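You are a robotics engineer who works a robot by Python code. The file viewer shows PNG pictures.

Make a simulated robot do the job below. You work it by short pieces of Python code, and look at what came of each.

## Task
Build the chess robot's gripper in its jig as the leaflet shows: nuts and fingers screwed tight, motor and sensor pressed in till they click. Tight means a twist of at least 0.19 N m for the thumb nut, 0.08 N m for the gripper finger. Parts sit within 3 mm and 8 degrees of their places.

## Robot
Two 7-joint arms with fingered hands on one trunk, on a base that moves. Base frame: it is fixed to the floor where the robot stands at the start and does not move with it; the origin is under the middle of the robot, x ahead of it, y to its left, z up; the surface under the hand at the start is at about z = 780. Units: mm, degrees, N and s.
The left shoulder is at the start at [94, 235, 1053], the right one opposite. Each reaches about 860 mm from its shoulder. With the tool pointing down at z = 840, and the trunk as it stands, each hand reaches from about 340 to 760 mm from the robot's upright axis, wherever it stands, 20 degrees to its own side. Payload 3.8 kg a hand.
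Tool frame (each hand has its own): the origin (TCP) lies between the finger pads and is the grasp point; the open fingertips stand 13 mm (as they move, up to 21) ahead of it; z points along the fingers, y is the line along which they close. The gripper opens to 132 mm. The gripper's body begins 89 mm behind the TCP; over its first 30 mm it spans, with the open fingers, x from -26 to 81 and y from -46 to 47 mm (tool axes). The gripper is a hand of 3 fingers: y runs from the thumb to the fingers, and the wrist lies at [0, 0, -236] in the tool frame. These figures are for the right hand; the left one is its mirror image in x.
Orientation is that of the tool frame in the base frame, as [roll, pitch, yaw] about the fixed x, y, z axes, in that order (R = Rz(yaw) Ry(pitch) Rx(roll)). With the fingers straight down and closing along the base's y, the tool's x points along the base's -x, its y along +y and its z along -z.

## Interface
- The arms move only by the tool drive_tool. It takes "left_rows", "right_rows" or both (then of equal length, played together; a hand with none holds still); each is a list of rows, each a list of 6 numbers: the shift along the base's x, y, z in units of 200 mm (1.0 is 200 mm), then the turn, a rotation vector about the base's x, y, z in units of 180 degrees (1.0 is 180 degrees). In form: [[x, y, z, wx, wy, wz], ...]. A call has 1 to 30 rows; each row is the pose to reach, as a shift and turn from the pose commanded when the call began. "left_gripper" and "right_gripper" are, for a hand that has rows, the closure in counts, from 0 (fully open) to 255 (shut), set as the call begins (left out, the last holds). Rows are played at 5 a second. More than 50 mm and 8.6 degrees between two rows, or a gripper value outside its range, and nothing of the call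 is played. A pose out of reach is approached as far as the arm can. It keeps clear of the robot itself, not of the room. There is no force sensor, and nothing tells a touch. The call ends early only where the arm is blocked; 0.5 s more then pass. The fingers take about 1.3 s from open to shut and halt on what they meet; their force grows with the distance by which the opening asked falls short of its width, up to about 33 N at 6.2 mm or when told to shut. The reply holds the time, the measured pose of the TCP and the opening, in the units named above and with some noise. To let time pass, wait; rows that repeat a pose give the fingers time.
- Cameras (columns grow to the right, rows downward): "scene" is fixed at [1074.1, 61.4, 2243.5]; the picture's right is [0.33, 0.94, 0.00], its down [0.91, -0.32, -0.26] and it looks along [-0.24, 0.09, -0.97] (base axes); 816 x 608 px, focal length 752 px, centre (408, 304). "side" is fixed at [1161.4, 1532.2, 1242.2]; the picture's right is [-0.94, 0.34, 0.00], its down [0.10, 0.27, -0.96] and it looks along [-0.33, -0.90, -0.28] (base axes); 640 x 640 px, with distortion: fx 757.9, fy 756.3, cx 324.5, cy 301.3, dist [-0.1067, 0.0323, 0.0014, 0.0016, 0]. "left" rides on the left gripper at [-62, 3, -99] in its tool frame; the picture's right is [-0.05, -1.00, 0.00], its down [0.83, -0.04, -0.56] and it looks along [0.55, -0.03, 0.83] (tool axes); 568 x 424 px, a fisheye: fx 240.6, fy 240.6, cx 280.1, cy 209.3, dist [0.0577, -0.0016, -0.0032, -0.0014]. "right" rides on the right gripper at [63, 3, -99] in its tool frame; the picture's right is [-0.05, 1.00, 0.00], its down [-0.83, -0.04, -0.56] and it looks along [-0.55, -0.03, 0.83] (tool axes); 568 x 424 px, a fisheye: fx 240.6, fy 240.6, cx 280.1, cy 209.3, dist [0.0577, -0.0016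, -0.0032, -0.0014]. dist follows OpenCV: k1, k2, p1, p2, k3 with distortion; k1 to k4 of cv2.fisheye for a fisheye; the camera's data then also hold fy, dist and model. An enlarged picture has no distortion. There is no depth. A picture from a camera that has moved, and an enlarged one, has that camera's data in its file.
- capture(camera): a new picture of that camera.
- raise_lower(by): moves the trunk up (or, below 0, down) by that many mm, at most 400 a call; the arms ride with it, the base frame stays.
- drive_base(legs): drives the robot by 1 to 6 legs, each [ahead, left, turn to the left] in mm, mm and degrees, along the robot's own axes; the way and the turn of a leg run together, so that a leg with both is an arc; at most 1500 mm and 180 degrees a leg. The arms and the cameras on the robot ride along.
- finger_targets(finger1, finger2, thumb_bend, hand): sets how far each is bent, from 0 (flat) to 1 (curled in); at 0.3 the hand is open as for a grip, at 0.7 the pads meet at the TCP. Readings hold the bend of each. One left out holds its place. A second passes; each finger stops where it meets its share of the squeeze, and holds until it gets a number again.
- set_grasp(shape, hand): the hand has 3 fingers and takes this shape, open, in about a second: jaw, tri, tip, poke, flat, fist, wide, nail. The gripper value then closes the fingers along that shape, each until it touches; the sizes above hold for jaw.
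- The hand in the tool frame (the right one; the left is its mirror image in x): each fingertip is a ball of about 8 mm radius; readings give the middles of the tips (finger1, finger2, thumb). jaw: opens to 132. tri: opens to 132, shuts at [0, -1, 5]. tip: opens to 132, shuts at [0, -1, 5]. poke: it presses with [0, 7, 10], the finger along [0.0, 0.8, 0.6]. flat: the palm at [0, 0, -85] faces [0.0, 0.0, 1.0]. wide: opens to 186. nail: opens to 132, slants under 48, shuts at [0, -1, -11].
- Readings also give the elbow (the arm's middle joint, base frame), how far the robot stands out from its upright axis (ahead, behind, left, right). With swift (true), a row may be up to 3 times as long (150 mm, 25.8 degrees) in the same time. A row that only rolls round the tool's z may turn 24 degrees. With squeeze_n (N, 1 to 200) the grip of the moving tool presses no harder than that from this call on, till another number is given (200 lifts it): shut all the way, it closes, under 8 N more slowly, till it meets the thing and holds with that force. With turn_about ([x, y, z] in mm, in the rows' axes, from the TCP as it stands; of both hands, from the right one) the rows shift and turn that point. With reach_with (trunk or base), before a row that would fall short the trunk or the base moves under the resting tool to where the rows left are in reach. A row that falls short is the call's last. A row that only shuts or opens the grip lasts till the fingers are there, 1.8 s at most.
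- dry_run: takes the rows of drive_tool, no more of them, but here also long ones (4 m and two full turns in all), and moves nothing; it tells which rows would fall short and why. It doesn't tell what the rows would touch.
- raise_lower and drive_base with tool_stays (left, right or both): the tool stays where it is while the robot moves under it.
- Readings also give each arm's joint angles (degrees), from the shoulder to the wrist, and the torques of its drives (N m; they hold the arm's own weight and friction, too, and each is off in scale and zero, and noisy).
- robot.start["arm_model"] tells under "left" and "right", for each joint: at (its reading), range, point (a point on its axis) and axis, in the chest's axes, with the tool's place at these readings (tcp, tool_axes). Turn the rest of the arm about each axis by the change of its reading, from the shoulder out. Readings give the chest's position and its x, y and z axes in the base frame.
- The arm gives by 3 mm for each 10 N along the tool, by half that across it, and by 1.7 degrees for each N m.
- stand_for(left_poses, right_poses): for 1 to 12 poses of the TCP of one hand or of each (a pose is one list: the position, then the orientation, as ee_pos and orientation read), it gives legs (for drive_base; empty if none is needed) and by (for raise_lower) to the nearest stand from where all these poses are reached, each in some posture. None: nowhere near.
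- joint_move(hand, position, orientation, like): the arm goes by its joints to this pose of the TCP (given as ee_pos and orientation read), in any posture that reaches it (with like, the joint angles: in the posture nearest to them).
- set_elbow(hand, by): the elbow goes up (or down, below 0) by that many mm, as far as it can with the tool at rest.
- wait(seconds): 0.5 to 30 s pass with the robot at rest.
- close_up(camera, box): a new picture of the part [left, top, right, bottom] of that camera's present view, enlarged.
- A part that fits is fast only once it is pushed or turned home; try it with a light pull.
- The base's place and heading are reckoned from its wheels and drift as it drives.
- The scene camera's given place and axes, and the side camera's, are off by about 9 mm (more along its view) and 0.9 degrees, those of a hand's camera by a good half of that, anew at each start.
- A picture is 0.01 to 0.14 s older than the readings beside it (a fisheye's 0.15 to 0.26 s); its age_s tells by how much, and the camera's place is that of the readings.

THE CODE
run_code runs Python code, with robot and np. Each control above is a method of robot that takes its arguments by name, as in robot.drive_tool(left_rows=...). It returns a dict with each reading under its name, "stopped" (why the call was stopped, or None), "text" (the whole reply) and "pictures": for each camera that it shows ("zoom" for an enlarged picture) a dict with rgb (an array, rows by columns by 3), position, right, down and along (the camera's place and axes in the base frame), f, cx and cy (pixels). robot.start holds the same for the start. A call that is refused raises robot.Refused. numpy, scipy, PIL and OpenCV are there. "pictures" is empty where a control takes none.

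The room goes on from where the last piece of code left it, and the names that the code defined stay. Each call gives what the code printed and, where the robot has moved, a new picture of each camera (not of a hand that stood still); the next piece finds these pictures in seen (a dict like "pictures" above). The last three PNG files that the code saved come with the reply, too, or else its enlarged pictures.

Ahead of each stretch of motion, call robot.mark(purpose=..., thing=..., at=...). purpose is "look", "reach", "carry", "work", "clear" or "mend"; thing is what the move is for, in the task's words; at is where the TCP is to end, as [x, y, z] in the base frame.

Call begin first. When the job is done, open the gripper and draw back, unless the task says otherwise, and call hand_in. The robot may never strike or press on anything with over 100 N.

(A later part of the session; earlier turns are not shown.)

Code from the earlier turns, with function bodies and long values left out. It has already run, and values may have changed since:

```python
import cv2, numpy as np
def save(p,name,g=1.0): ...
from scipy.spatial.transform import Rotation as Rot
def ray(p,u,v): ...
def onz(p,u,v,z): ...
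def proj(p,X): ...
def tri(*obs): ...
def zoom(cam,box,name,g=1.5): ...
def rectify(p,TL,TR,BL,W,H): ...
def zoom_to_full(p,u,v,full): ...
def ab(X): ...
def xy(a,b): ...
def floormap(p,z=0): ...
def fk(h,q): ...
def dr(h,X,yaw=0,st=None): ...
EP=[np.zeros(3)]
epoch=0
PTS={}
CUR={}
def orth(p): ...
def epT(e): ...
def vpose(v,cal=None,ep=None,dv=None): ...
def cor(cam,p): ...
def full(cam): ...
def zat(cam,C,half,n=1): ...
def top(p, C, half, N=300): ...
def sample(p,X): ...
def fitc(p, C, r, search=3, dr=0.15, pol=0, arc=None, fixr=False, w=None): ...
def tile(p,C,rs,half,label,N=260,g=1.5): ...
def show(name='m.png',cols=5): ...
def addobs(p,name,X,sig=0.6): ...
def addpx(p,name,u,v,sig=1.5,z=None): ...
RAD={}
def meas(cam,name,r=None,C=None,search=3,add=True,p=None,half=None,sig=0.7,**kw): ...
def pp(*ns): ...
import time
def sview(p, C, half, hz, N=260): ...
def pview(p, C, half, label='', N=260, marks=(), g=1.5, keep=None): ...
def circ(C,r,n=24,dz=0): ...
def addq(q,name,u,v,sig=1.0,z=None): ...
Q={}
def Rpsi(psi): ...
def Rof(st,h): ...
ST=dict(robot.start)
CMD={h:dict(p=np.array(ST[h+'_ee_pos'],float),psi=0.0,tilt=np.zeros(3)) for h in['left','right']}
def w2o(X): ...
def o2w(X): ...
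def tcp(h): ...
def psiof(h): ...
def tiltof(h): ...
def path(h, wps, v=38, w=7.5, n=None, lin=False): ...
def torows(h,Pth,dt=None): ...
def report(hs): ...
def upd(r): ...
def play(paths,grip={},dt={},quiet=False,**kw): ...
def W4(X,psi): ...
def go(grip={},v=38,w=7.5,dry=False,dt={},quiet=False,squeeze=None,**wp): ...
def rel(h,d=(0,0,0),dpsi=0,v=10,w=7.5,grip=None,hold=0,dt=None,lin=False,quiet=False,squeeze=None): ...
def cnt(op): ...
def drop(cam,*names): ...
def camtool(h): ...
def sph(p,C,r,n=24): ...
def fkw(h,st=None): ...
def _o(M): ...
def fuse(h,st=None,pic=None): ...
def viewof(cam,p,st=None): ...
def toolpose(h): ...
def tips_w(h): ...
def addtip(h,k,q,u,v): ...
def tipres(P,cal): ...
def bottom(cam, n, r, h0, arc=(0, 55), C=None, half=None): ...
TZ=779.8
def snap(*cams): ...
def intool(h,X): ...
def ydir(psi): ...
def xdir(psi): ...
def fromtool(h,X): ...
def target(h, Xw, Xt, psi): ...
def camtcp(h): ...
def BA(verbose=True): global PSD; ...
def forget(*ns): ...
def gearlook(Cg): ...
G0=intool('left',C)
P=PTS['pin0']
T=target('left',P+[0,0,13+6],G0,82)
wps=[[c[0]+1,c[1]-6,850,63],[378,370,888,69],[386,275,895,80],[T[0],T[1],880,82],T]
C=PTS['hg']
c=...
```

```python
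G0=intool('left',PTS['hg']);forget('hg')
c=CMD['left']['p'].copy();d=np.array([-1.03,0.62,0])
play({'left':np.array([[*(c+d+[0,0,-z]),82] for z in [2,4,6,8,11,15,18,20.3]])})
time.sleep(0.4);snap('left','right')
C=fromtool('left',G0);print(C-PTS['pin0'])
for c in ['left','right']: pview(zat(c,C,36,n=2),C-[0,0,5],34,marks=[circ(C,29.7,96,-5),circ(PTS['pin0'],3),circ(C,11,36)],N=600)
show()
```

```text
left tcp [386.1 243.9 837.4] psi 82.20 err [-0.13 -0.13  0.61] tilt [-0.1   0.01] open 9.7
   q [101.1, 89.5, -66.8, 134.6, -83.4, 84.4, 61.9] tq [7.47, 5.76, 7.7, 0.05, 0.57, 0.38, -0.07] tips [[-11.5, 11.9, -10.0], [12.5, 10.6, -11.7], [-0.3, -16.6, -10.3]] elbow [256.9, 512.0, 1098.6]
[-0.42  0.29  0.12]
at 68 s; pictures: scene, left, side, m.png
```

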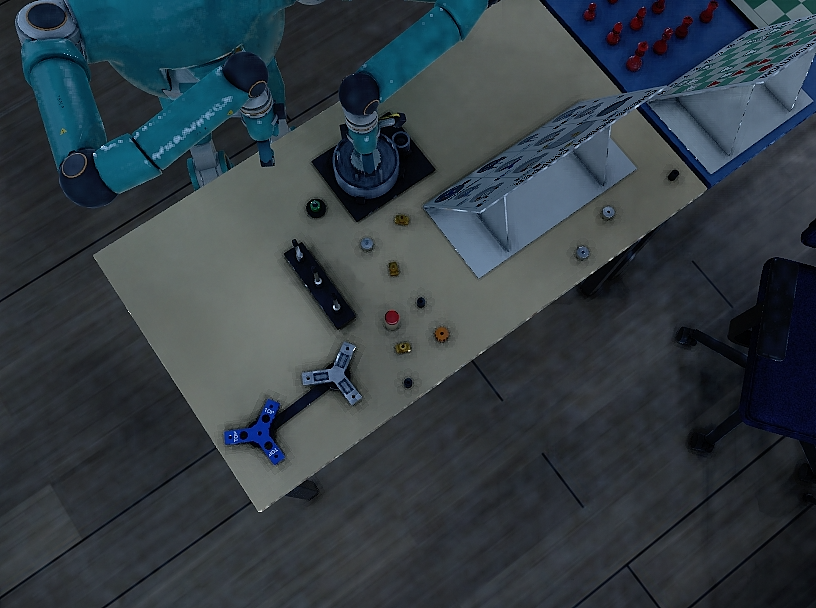

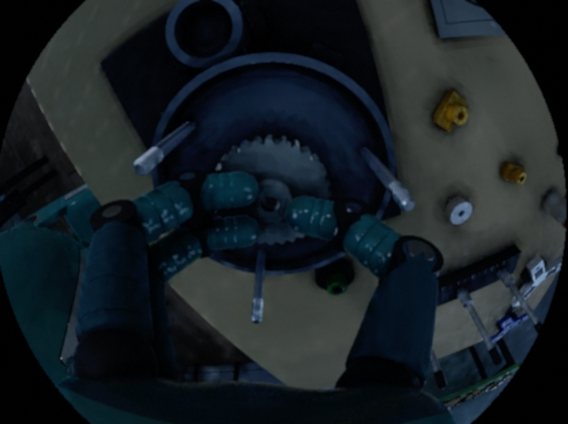

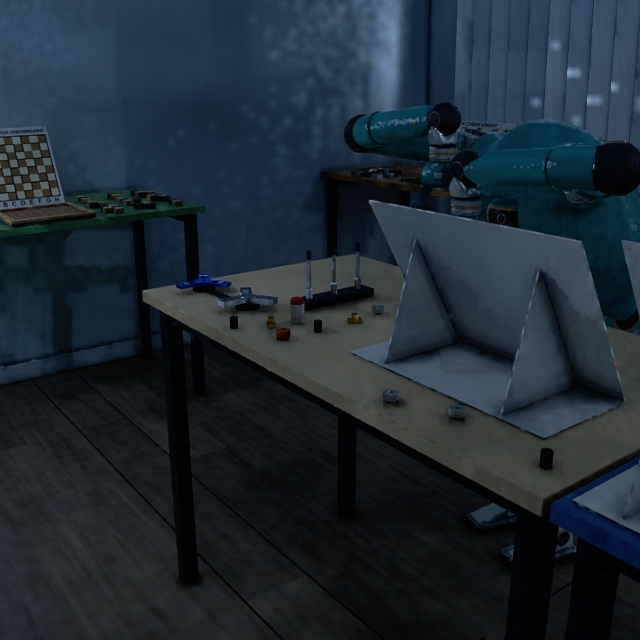

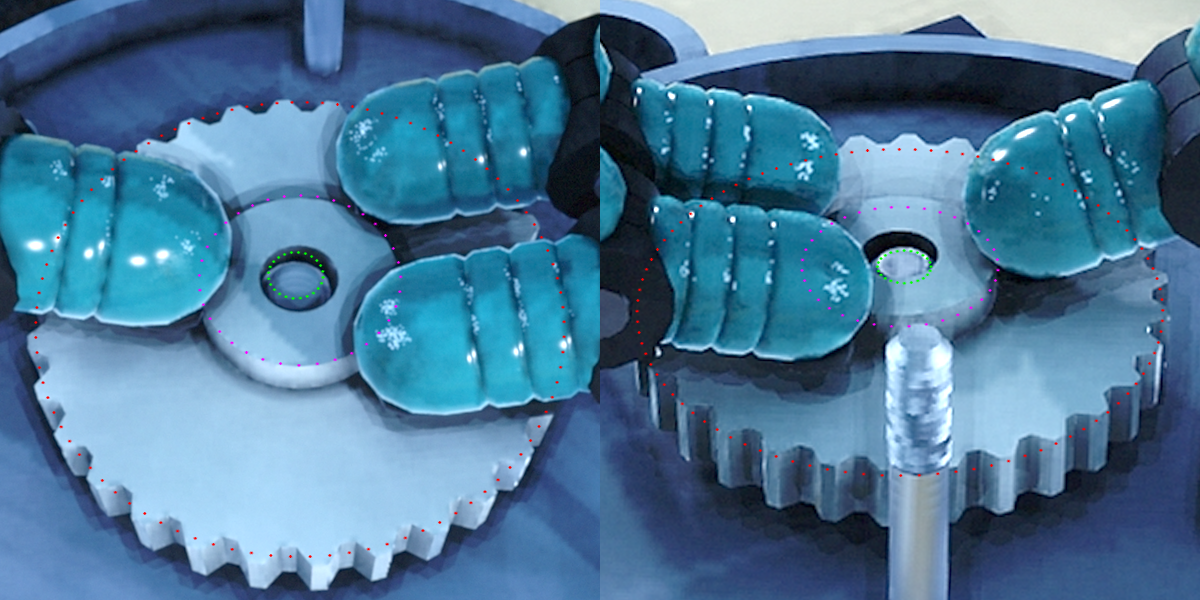

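```python
robot.mark(purpose='clear',thing='big gear',at=[388,260,985])
rel('left',[0,0,0.8],grip=cnt(24),hold=2)
c=CMD['left']['p'].copy()
go(left=[[c[0],c[1],890,82],[c[0],c[1]+15,985,82]],right=[[345,60,945,75],[355,-20,985,75]])
time.sleep(0.4);snap('left','right','scene','side')
PTS['gearhub']=PTS['pin0']+[0,0,1.2];RAD['gearhub']=(11,dict(dr=0.05))
for c in ['left','right','scene']: print(meas(c,'gearhub',search=2))
for c in ['left']:
    for n in ['nutC','slA','slB','sensor','cup']: meas(c,n,search=2,half=18)
BA();pp('gearhub','pin0');show()
psc=cor('scene',CUR['scene'])
cs=[onz(psc,u,v,TZ) for u,v in [(94,257),(260,512),(709,187),(537,0)]];print(cs)
```

```text
left tcp [384.5 243.5 837.2] psi 82.20 err [-1.73 -0.53 -0.39] tilt [-0.18  0.13] open 23.7
   q [101.0, 89.6, -66.9, 134.7, -83.4, 84.4, 61.9] tq [8.91, 6.05, 9.16, -1.26, 0.01, 0.02, -0.04] tips [[-12.2, 19.9, -10.3], [11.7, 20.5, -11.1], [0.1, -21.6, -12.6]] elbow [256.9, 512.0, 1098.6]
left tcp [386.7 259.4 985.6] psi 82.20 err [0.47 0.37 0.6 ] tilt [-0.18  0.13] open 23.7
   q [118.9, 93.2, -59.0, 125.4, -62.8, 101.9, 56.8] tq [8.17, 1.79, 8.79, -3.69, 0.03, 0.1, -0.07] tips [[-12.2, 19.9, -10.3], [11.7, 20.5, -11.1], [0.8, -21.6, -12.0]] elbow [239.1, 509.4, 1149.0]
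right tcp [354.  -20.4 984.8] psi 74.80 err [-1.  -0.4 -0.2] tilt [0.32 0.02] open 26.5
   q [128.9, 47.3, -59.7, 117.4, 113.2, -101.3, -61.6] tq [14.05, 3.08, 4.96, -1.83, 0.1, -0.15, -0.15] tips [[12.6, 21.9, -11.1], [-12.3, 21.6, -9.9], [0.1, -22.1, -12.2]] elbow [393.5, -311.0, 1150.4]
(array([388.59, 243.83, 844.4 ]), np.float64(11.071220890994908))
(array([386.93, 240.94, 844.4 ]), np.float64(10.883750245106732))
(array([388.55, 243.63, 844.4 ]), np.float64(10.974986893889024))
scene [ 5.16 -3.19 18.68  0.74  0.89 -0.18] +- [3.9  3.84 2.39 0.14 0.15 0.08]
side [ 1.51  2.22 -1.99  0.12  0.11  0.3 ] +- [3.64 3.21 4.37 0.12 0.14 0.19]
left [ 6.25  1.41 -3.2  -0.06 -0.19  0.14] +- [0.51 0.49 0.74 0.1  0.1  0.09]
right [ 1.09  3.45 -2.38  0.41 -0.12  0.45] +- [0.44 0.48 0.81 0.09 0.09 0.1 ]
rms 0.54 bad []
gearhub [387.74 243.59 842.93] +- [0.39 0.39 0.92]
pin0 [388.37 243.71 843.27] +- [0.37 0.38 0.78]
[array([ 387.98, -338.2 ,  779.8 ]), array([ 977.25, -164.9 ,  779.8 ]), array([660.62, 911.84, 779.8 ]), array([114.58, 743.56, 779.8 ])]
at 72 s; pictures: scene, right, left, side, m.png
```

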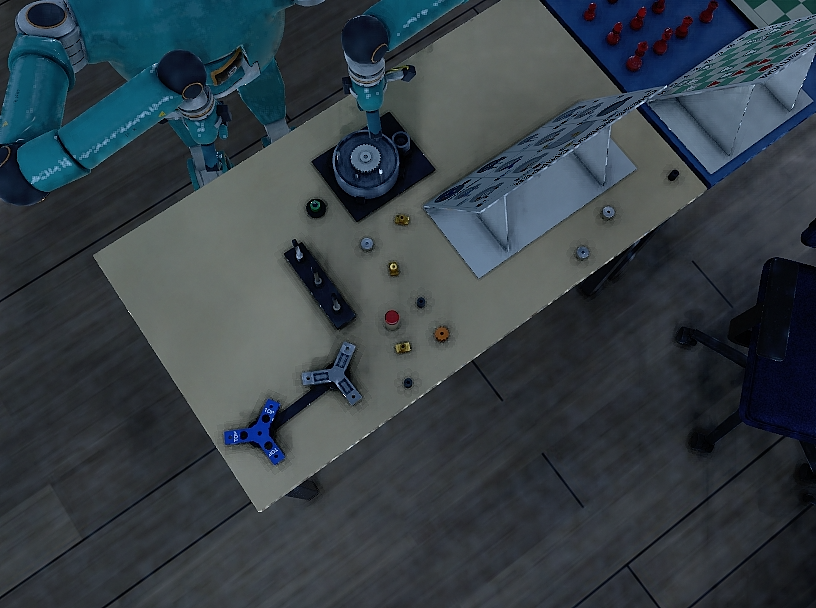

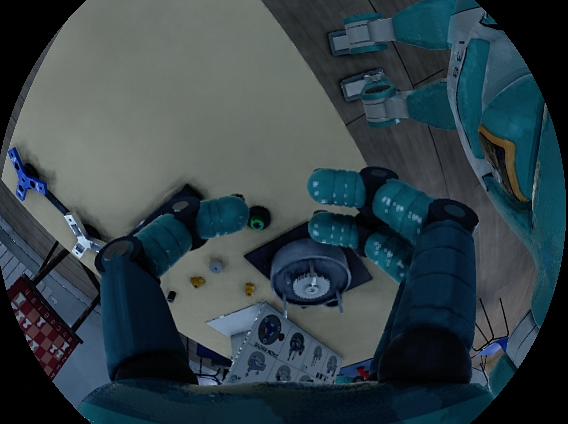

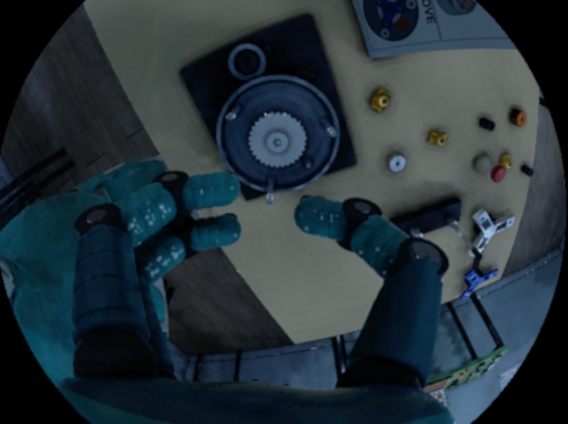

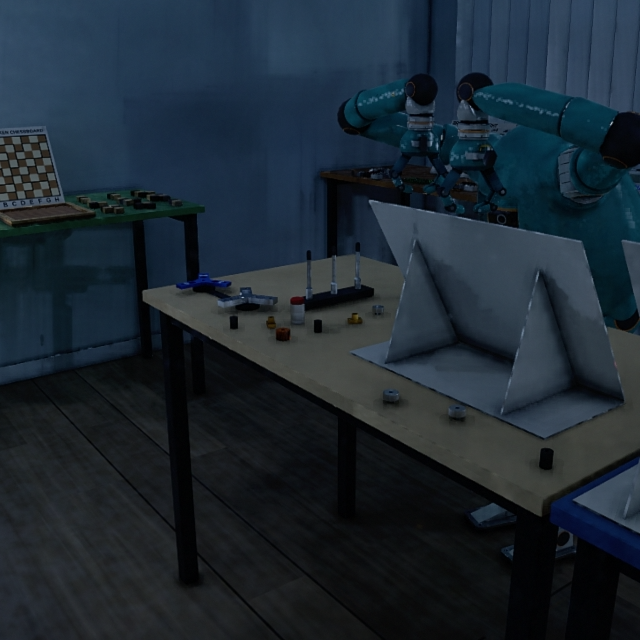

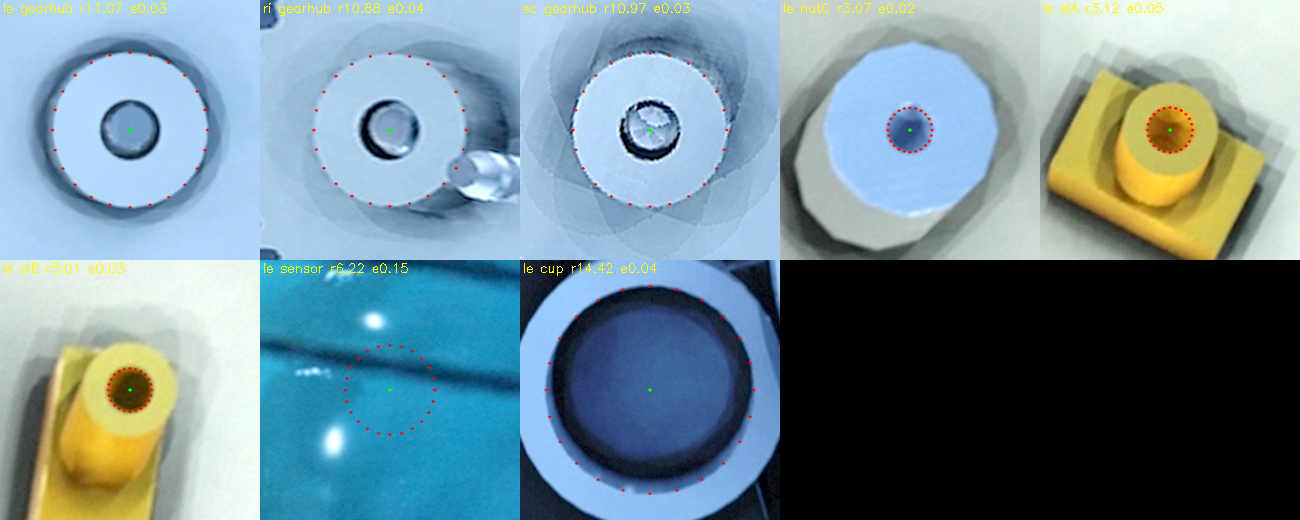

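```python
drop('left','sensor');BA(False)
c1=np.array([388,-338.2]);e1=np.array([0.9594,0.2821]);e2=np.array([-0.2821,0.9594])
PTS['cl0']=np.array([*( (PTS['cl1'][:2]+PTS['cl2'][:2])/2+Rot.from_euler('z',90,degrees=True).apply([*(PTS['cl2'][:2]-PTS['cl1'][:2]),0])[:2]/np.sqrt(12)),PTS['cl1'][2]])
names=['pinion','sp1','sp2','cl0','bl0','slA','slB','slC','nutC','motor','sensor','fg1','fg3','stA','stB','stC','cup','pin1','nutA','nutB','sp3']
for n in names: print(n,PTS[n],ab(PTS[n]))
def shoulder(A,B,h,side):
    f=np.array([np.cos(np.radians(h)),np.sin(np.radians(h))]);l=np.array([-f[1],f[0]]);return np.array([A,B])+94*f+side*235*l,f,l
for A,B,h in [(-217,405,35),(-200,430,30)]:
    s,f,l=shoulder(A,B,h,-1);print(A,B,h,'shoulder',s,xy(A,B))
    print({n:(int(np.linalg.norm(ab(PTS[n])-s)),int((ab(PTS[n])-[A,B])@f),int((ab(PTS[n])-[A,B])@l)) for n in names[:18]})
poses=[[*PTS[n][:2],z,180,0,180+50] for n,z in [('pinion',795),('sp2',800),('bl0',800),('slC',795),('stA',860),('stB',860),('cup',850),('pin0',990),('fg1',990),('sensor',800)]]
print(robot.stand_for(right_poses=poses)['text'])
zoom('right',[330,0,568,240],'a',1.7);
```

```text
pinion [774.87 268.13 798.15] [542.21 472.57]
sp1 [700.6  251.66 801.72] [466.31 477.73]
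sp2 [844.22 173.42 801.72] [582.02 362.15]
cl0 [784.72  48.76 806.16] [489.78 259.33]
bl0 [ 842.   -121.93  802.53] [496.58  79.41]
slA [519.55 275.59 798.04] [299.36 551.76]
slB [613.73 224.19 798.05] [375.21 475.88]
slC [773.92 187.66 798.04] [518.6  395.64]
nutC [548.64 190.33 796.09] [303.21 461.76]
motor [718.95 184.41 828.07] [464.94 408.03]
sensor [436.68 116.84 802.67] [175.07 422.83]
fg1 [536.6   54.88 900.27] [253.45 335.2 ]
fg3 [661.34  90.98 900.27] [383.32 334.65]
stA [375.49 191.25 875.98] [137.36 511.49]
stB [349.27 281.04 875.99] [137.53 605.02]
stC [440.19 259.09 876.01] [218.57 558.32]
cup [363.42 328.27 819.93] [164.43 646.35]
pin1 [419.57 214.1  841.43] [186.1  520.97]
nutA [647.45 681.5  796.09] [536.57 905.11]
nutB [710.95 596.71 796.1 ] [573.57 805.85]
sp3 [614.91 845.99 801.72] [ 551.75 1072.1 ]
-217 405 35 shoulder [ -5.21 266.42] [ 65.56 -10.86]
{'pinion': (584, 660, -380), 'sp1': (516, 601, -332), 'sp2': (594, 629, -493), 'cl0': (495, 495, -524), 'bl0': (535, 397, -675), 'slA': (417, 507, -175), 'slB': (434, 525, -281), 'slC': (539, 597, -429), 'nutC': (365, 458, -251), 'motor': (491, 560, -388), 'sensor': (238, 331, -210), 'fg1': (267, 345, -327), 'fg3': (394, 451, -401), 'stA': (283, 351, -116), 'stB': (367, 405, -39), 'stC': (367, 444, -124), 'cup': (416, 450, -21), 'pin1': (318, 396, -136)}
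-200 430 30 shoulder [ -1.09 273.48] [74.82 17.92]
{'pinion': (578, 664, -334), 'sp1': (510, 600, -291), 'sp2': (589, 643, -449), 'cl0': (491, 512, -492), 'bl0': (534, 427, -651), 'slA': (409, 493, -144), 'slB': (427, 521, -247), 'slC': (533, 605, -389), 'nutC': (357, 451, -224), 'motor': (485, 564, -351), 'sensor': (230, 321, -193), 'fg1': (261, 345, -308), 'fg3': (389, 457, -374), 'stA': (275, 332, -98), 'stB': (359, 379, -17), 'stC': (359, 426, -98), 'cup': (407, 423, 5), 'pin1': (310, 379, -114)}
legs: [[150.0, -75.0, 0.0], [0.0, 0.0, 60.0]]
by: 0.0
at 72 s; pictures: scene, side, a.png
```

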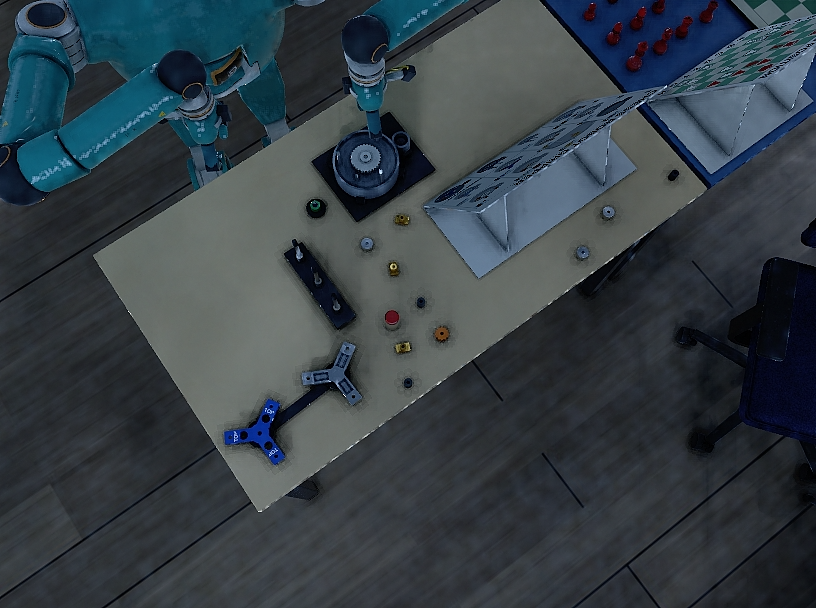

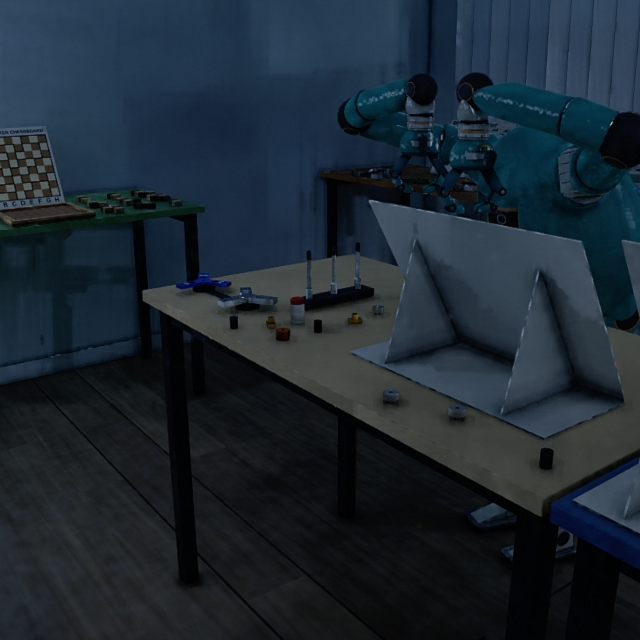

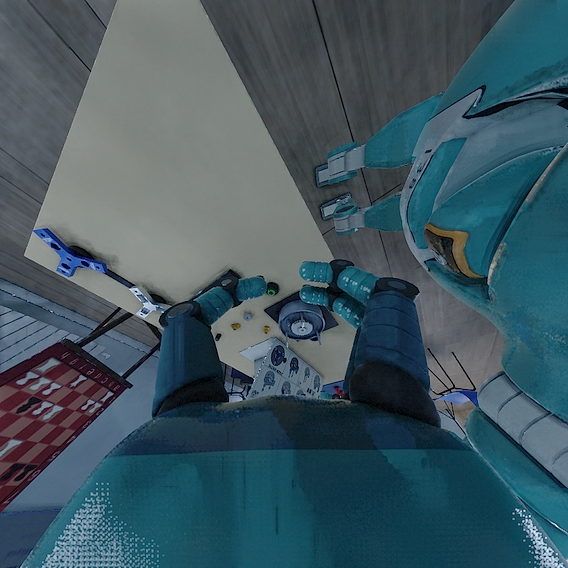

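```python
def arc(dx,dy,th):
    t=np.radians(th);k=1 if abs(t)<1e-6 else (t/2)/np.sin(t/2);v=Rot.from_euler('z',-t/2).apply([dx,dy,0])*k;return [float(v[0]),float(v[1]),float(th)]
def newepoch():
    global epoch
    EP.append(EP[epoch].copy());epoch=len(EP)-1
def resync(dth=0):
    for h in CMD:
        CMD[h]['psi']+=dth;CMD[h]['p']=fuse(h)[0];CMD[h]['psi']=psiof(h)
def rpose():
    x,y,t=ST['robot x, y, heading'];return np.array([*o2w([x,y,0])[:2],t+EP[epoch][2]])
def legs_to(poses):
    cur=rpose();L=[]
    for x,y,t in poses:
        d=Rot.from_euler('z',-cur[2],degrees=True).apply([x-cur[0],y-cur[1],0]);L.append(arc(d[0],d[1],(t-cur[2]+180)%360-180));cur=np.array([x,y,t])
    return L
def drive(poses):
    L=legs_to(poses);print(np.array(L));r=upd(robot.drive_base(legs=L));newepoch();resync(sum(l[2] for l in L));print('robot',ST['robot x, y, heading'],rpose(),ST['stands out']);return r
N1=[*xy(-205,395),51.4];print(N1)
robot.mark(purpose='reach',thing='small gear (pinion)',at=[775,268,792])
drive([N1]);report(['left','right'])
time.sleep(0.5);snap('left','right','scene')
for c in ['right','left']: pview(zat(c,PTS['pin0'],120),PTS['pin0'],120,N=600,marks=[[PTS[n] for n in['stA','stB','stC','pin1','pin0']],circ(PTS['cup'],14.4)])
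show()
```

```text
[np.float64(79.8935), np.float64(-17.06749999999994), 51.4]
[[ 65.58 -53.75  51.3 ]]
robot [77.3, -16.3, 51.8] [ 77.3 -16.3  51.8] [463.0, 280.0, 573.0, 372.0]
left tcp [115.2 445.7 985.3] psi 133.80 err [-0.6   0.29  0.24] tilt [-0.21  0.08] open 23.7
   q [118.9, 93.1, -59.0, 125.4, -62.9, 101.9, 56.8] tq [8.3, 1.48, 8.74, -3.38, -0.01, 0.15, -0.01] tips [[-12.2, 19.9, -10.3], [11.7, 20.5, -11.1], [0.8, -21.6, -12.0]] elbow [-170.3, 483.3, 1144.8]
right tcp [315.7 246.7 985.4] psi 126.30 err [0.   0.06 0.2 ] tilt [0.02 0.14] open 26.5
   q [128.9, 47.2, -59.7, 117.3, 113.2, -101.3, -61.6] tq [12.95, 4.4, 5.12, -1.41, 0.05, 0.07, -0.14] tips [[12.6, 21.9, -11.1], [-12.3, 21.6, -9.9], [0.1, -22.1, -12.2]] elbow [567.5, 99.9, 1152.7]
at 74 s; pictures: scene, right, left, side, m.png
```

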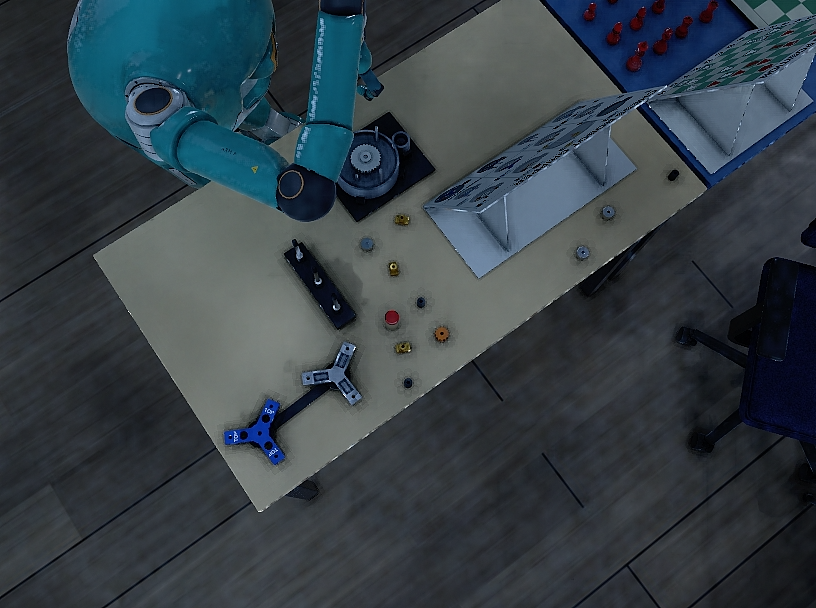

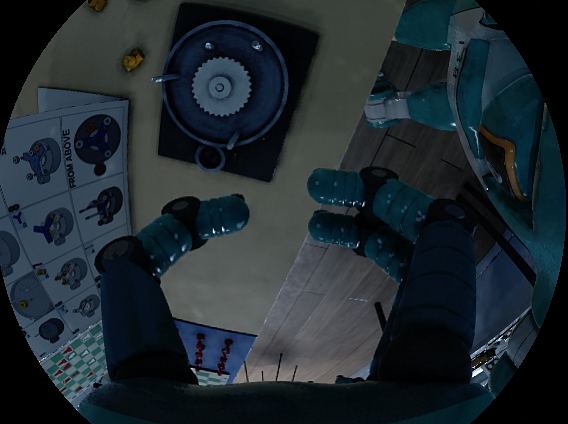

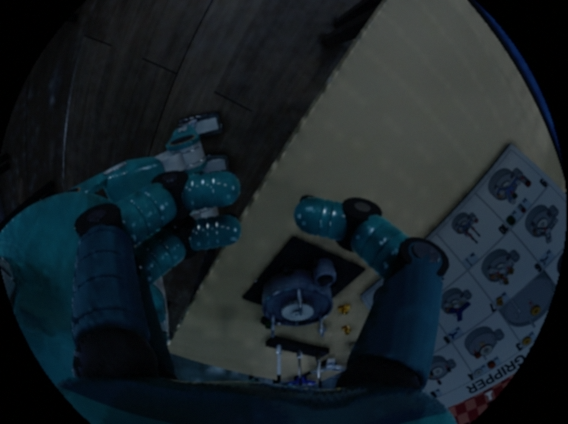

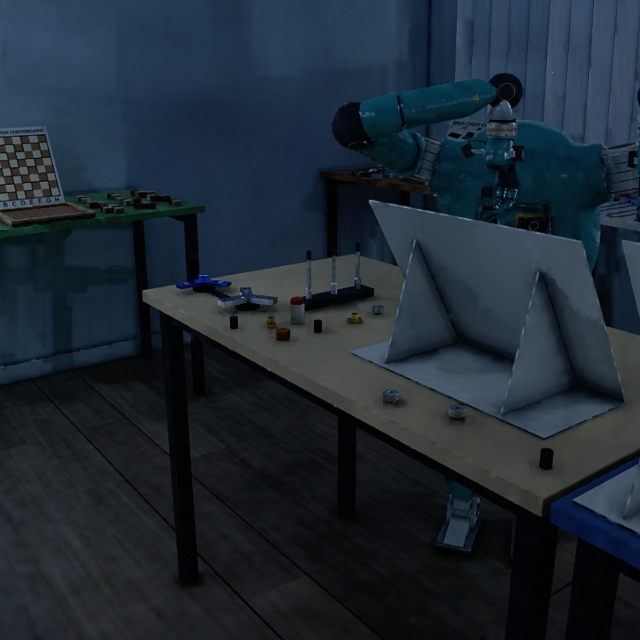

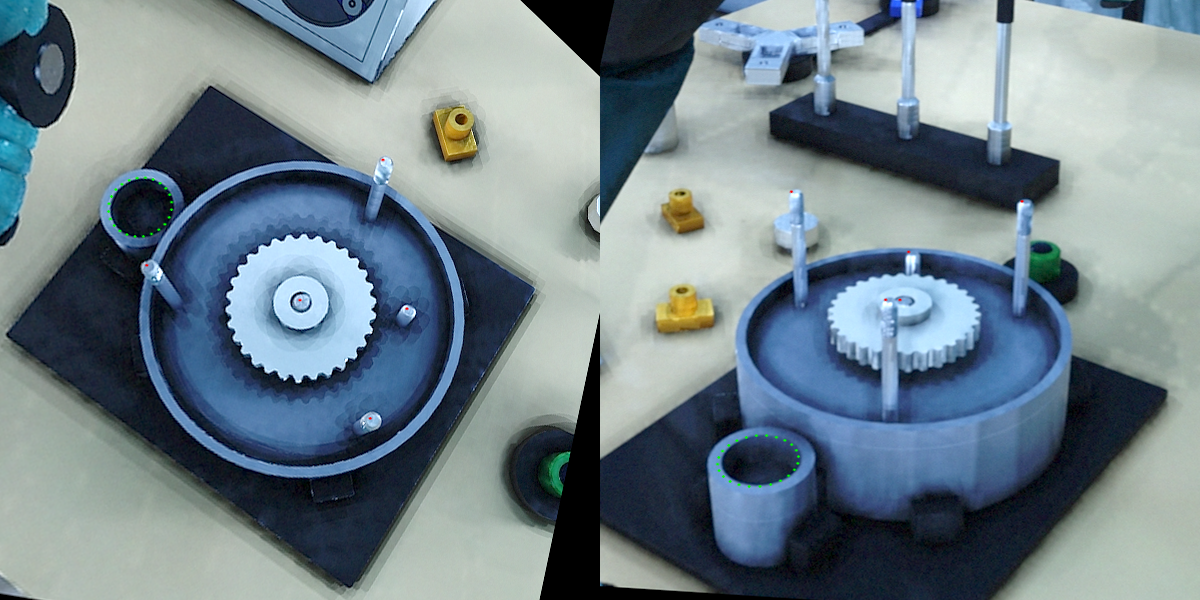

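```python
for n in ['stA','stB','stC','pin1']: RAD[n]=(2.0,dict(fixr=True,w=0.5))
for c,ns in [('right',['gearhub','cup','slA']),('left',['gearhub','cup','slA','slB'])]:
    for n in ns: meas(c,n,search=2.5,half=18,sig=0.8)
BA(False)
for n in ['stA','stB','stC','pin1']: print(n,meas('right',n,search=0.8,half=6,add=False)[0]-PTS[n])
show(cols=6);print(EP)
Pn=PTS['pinion'];G=Pn-1.5*ydir(126)
wr=[[480,235,960,126],[690,255,880,126],[*G[:2],835,126],[*G[:2],815,126]]
wl=[[270,420,935,125]]
go(dry=True,right=wr,left=wl);
```

```text
stA [0.78 0.4  0.  ]
stB [-0.65  0.17  0.  ]
stC [ 0.03 -0.34  0.  ]
pin1 [ 0.22 -0.93  0.  ]
[array([0., 0., 0.]), array([0.04, 1.32, 0.17])]
17 rows; every row is in reach
at 74 s; pictures: scene, side, m.png
```

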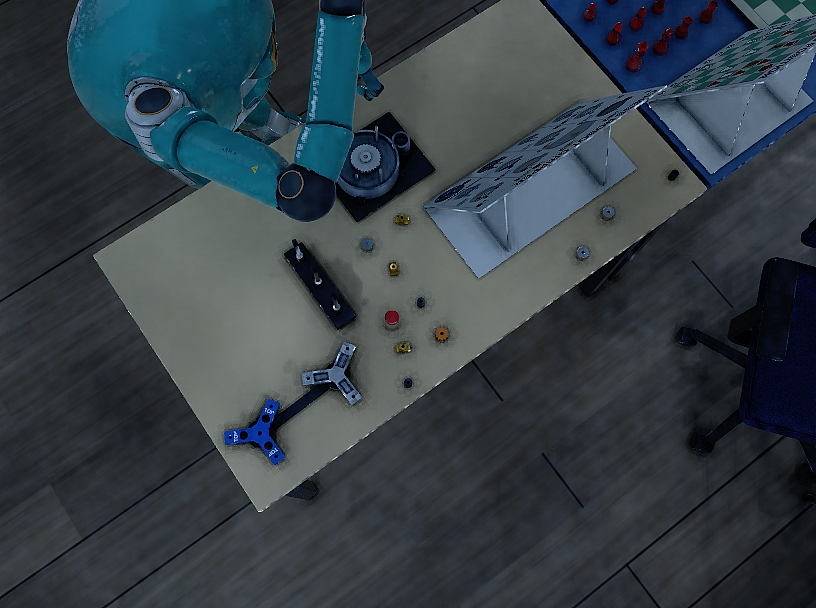

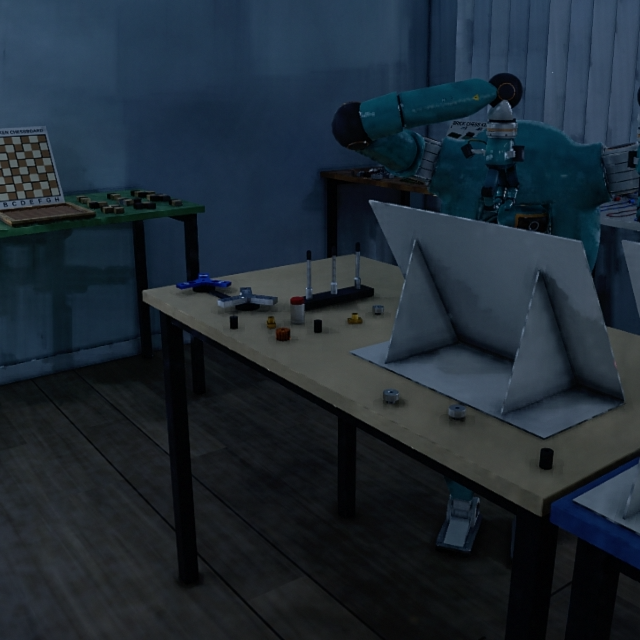

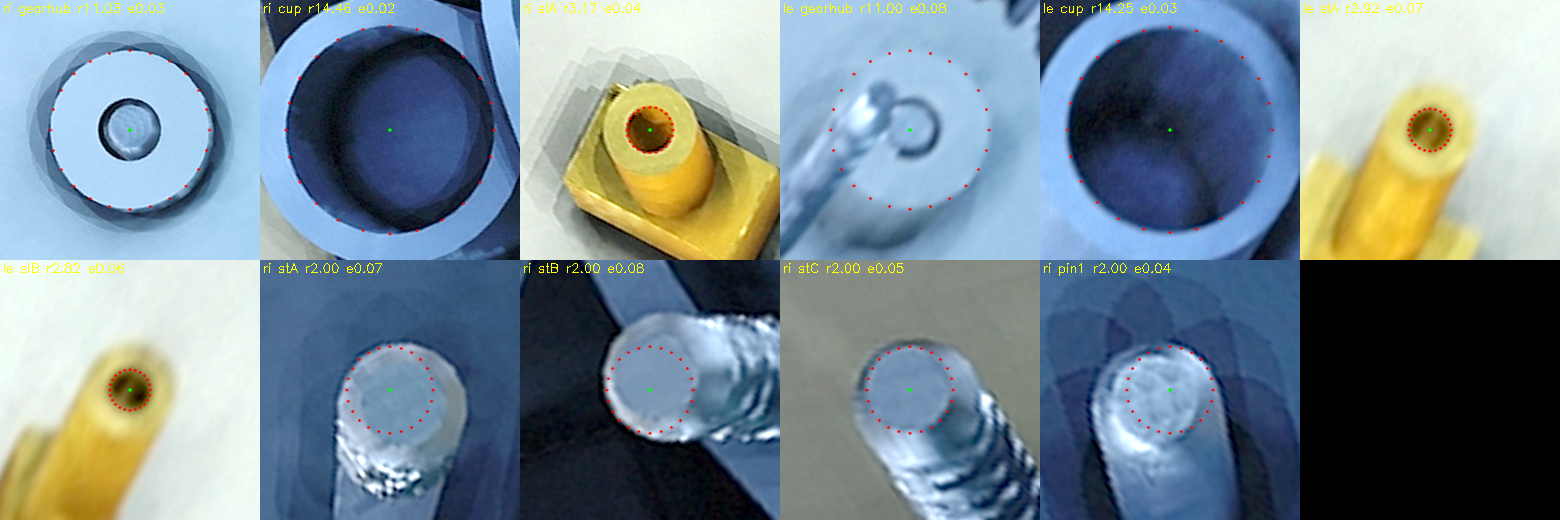

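```python
from scipy.spatial import ConvexHull
def outline(p,C,prof,skip=0.0,n=60):
    d=C-p['position'];L=np.linalg.norm(d);d=d/L;t=np.cross(d,[0,0,1.]);t/=np.linalg.norm(t);dn=np.cross(d,t)
    X=np.vstack([circ(C,r,72,dz) for r,dz in prof]);lab=np.repeat(np.arange(len(prof)),72);V=X-p['position'];V=V/(V@d)[:,None]*L;q=np.stack([V@t,V@dn],1)
    hv=ConvexHull(q).vertices;pts=[];nr=[]
    for a,b_ in zip(hv,np.roll(hv,-1)):
        if skip and lab[a]==lab[b_]==len(prof)-1: continue
        e=q[b_]-q[a];l=np.linalg.norm(e);k=max(1,int(round(l/(prof[-1][0]*0.09))))
        for s in (np.arange(k)+.5)/k: pts.append(q[a]+s*e);nr.append([e[1]/l,-e[0]/l])
    B=np.stack([t,dn]);return p['position']+d*L+np.array(pts)@B,np.array(nr)@B,B
def fitsil(p,C,prof,search=1.5,skip=1):
    C=np.array(C,float);X,N,B=outline(p,C,prof,skip);px=np.linalg.norm(C-p['position'])/p['f'];best=np.zeros(2)
    for rng,h in [(search,max(search/8,px)),(search/5,max(0.08,0.9*px)),(search/20,max(0.08,0.9*px))]:
        g=np.linspace(-rng,rng,17);G=best+np.stack(np.meshgrid(g,g),-1).reshape(-1,2);Y=X+(G@B)[:,None]
        e=np.sqrt(np.linalg.norm(sample(p,Y-h*N)-sample(p,Y+h*N),axis=-1)).mean(1);best=G[e.argmax()]
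    return C+best@B,X+best@B
PROF={n:[(2,0),(3,-1.7),(3,-9)] for n in ['stA','stB','stC','pin1']}
def msil(cam,name,C=None,search=1.5,add=True,prof=None,skip=1,sig=1.2,half=None):
    C=PTS[name] if C is None else np.array(C,float);prof=prof or PROF[name];r=max(q[0] for q in prof);hh=abs(prof[-1][1])
    p=zat(cam,C-[0,0,hh/2],r+hh/2+search+2);C2,X=fitsil(p,C,prof,search,skip)
    pview(p,C2-[0,0,hh/2],half or r+hh/2+2,f'{cam[:2]} {name}',marks=[X[::3],circ(C2,prof[0][0],12)])
    if add: addobs(p,name,C2,sig)
    return C2
for c in ['right','left','scene']:
    for n in ['stA','stB','stC','pin1']:
        if c=='scene' and n=='stA': continue
        print(c,n,msil(c,n,add=False)-PTS[n])
show('n.png',6)
go(right=wr,left=wl,grip={'right':cnt(37)})
time.sleep(0.4);snap('left','right','scene')
for n in ['pinion']: print(meas('right',n,search=3,half=18))
BA(False);print(intool('right',PTS['pinion']));show()
```

```text
right stA [ 0.16 -0.22  0.03]
right stB [-0.06 -0.02 -0.01]
right stC [-0.13 -0.43 -0.18]
right pin1 [-0.11 -0.22 -0.05]
left stA [ 0.04 -0.03  0.1 ]
left stB [-0.66  0.62 -1.48]
left stC [-0.58  0.16 -1.18]
left pin1 [-0.02 -0.67  0.73]
scene stB [-0.16 -0.02  0.08]
scene stC [-0.22 -0.28  0.07]
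scene pin1 [-0.18 -0.13  0.07]
right tcp [777.05 269.13 814.4 ] psi 126.00 err [ 1.01  0.09 -0.6 ] tilt [0.02 0.14] open 35.3
   q [103.1, 62.9, -66.6, 54.5, 89.0, -90.2, -149.4] tq [16.63, 7.98, 4.71, 0.88, -0.02, 0.04, -0.13] tips [[12.3, 25.6, -10.6], [-12.3, 25.9, -11.2], [-0.1, -26.7, -11.8]] elbow [629.0, 3.4, 1049.5]
left tcp [271.18 420.59 934.1 ] psi 124.80 err [ 1.18  0.59 -0.9 ] tilt [-0.05 -0.28] open 23.7
   q [118.4, 63.2, -65.1, 110.6, -76.0, 98.6, 59.3] tq [12.61, 3.96, 9.88, -2.01, -0.02, -0.06, -0.11] tips [[-12.2, 19.9, -10.3], [11.7, 20.5, -11.1], [0.8, -21.6, -12.0]] elbow [-6.8, 515.8, 1118.6]
(array([774.25, 270.1 , 798.22]), np.float64(3.3173713023583655))
[-1.99  1.14 16.26]
at 78 s; pictures: scene, right, left, side, n.png, m.png
```

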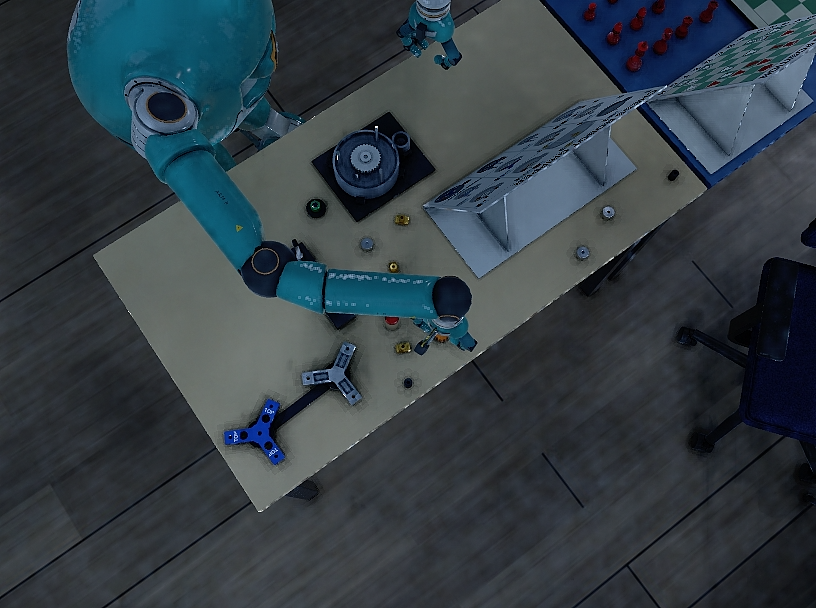

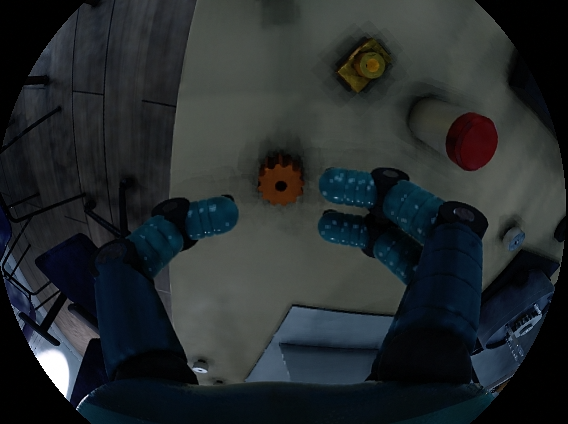

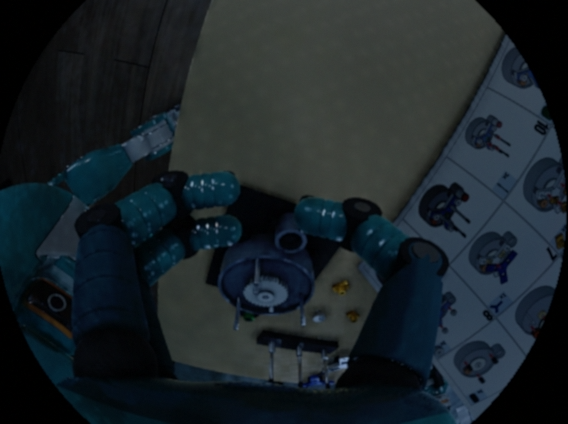

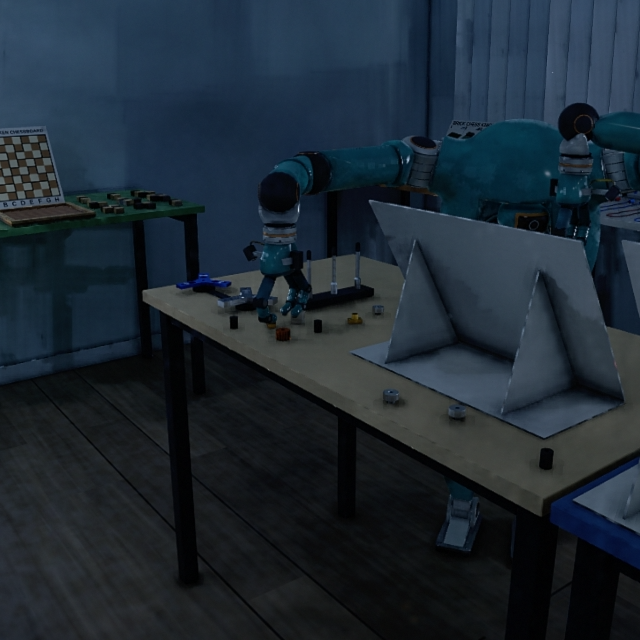

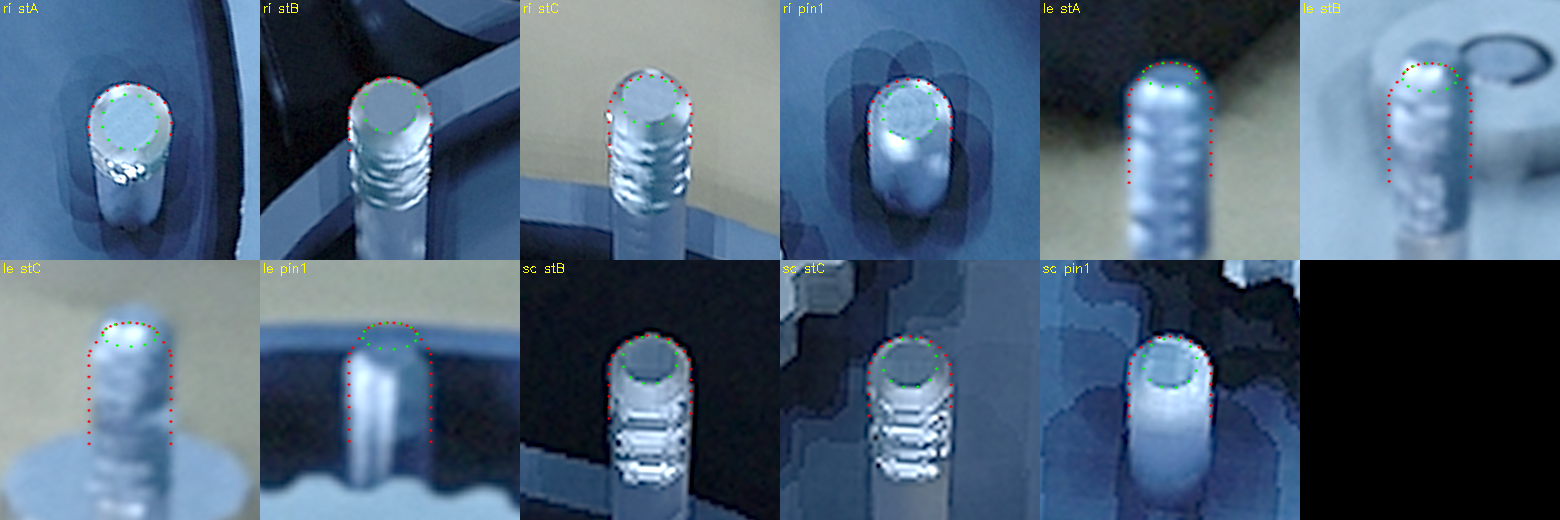

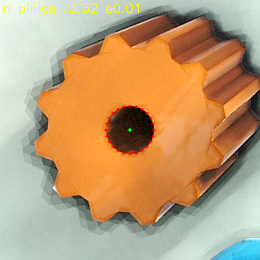

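```python
HELD={}
def grab(h,name,depth,yoff=1.0,squeeze=7,lift=22,X=None,mkw={}):
    t,R=toolpose(h);X=PTS[name] if X is None else X;d=X-R@np.array([0,yoff,-depth])-t;print('shift',d)
    c=CMD[h]['p'].copy();Re,_=epT(EP[epoch]);d=Re.T@d;ps=CMD[h]['psi'];n=max(2,int(np.ceil(abs(d[2])/7)))
    u=np.linspace(0,1,n+2)[1:];uz=(1-np.cos(np.pi*u))/2
    play({h:np.array([[*(c+d*np.array([min(1,2.2*a),min(1,2.2*a),b_])),ps] for a,b_ in zip(u,uz)])},quiet=True)
    rel(h,[0,0,0],grip=255,squeeze=squeeze,hold=1)
    time.sleep(0.2);snap(h);C,r=meas(h,name,C=X,search=3,add=False,**mkw);G=intool(h,C);print('closed',G,r);HELD[h]=G;HELD['r']=r
    if lift:
        c=CMD[h]['p'].copy();play({h:np.array([[*(c+[0,0,lift*z]),ps] for z in [0.1,0.35,0.7,0.95,1]])},quiet=True)
        time.sleep(0.3);snap(h);C,r=meas(h,name,C=fromtool(h,G),search=3,add=False,**mkw);G=intool(h,C);print('lifted',G,r,ST[h+'_opening'],ST[h+'_fingertips']);HELD[h]=G;HELD['r']=r
    return C
robot.mark(purpose='reach',thing='small gear (pinion)',at=[*PTS['pinion'][:2],791])
C=grab('right','pinion',7);snap('side')
pview(zat('right',C,30),C,30,N=400);pview(zat('side',C,30),C,30,N=400,marks=[circ(C,13),circ(C,13,dz=-18)]);show()
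```

```text
shift [ -1.26   1.59 -23.26]
right tcp [773.86 270.58 791.7 ] psi 126.00 err [-1.03  1.   -0.04] tilt [0.1 0.2] open 14.0
   q [101.0, 61.9, -66.5, 54.4, 88.3, -88.0, -149.2] tq [15.35, 6.93, 4.3, -0.09, 0.07, -0.18, -0.16] tips [[11.9, 13.7, -11.6], [-10.7, 14.3, -10.6], [-0.5, -19.4, -12.5]] elbow [629.1, 4.8, 1036.8]
closed [ 0.36 -1.02 -6.07] 3.3626346122240514
lifted [ 0.67 -0.88 -6.07] 3.3267062307870994 13.1 [[11.9, 13.7, -11.6], [-10.7, 14.3, -10.6], [-0.2, -17.3, -10.7]]
at 82 s; pictures: scene, right, side, m.png
```

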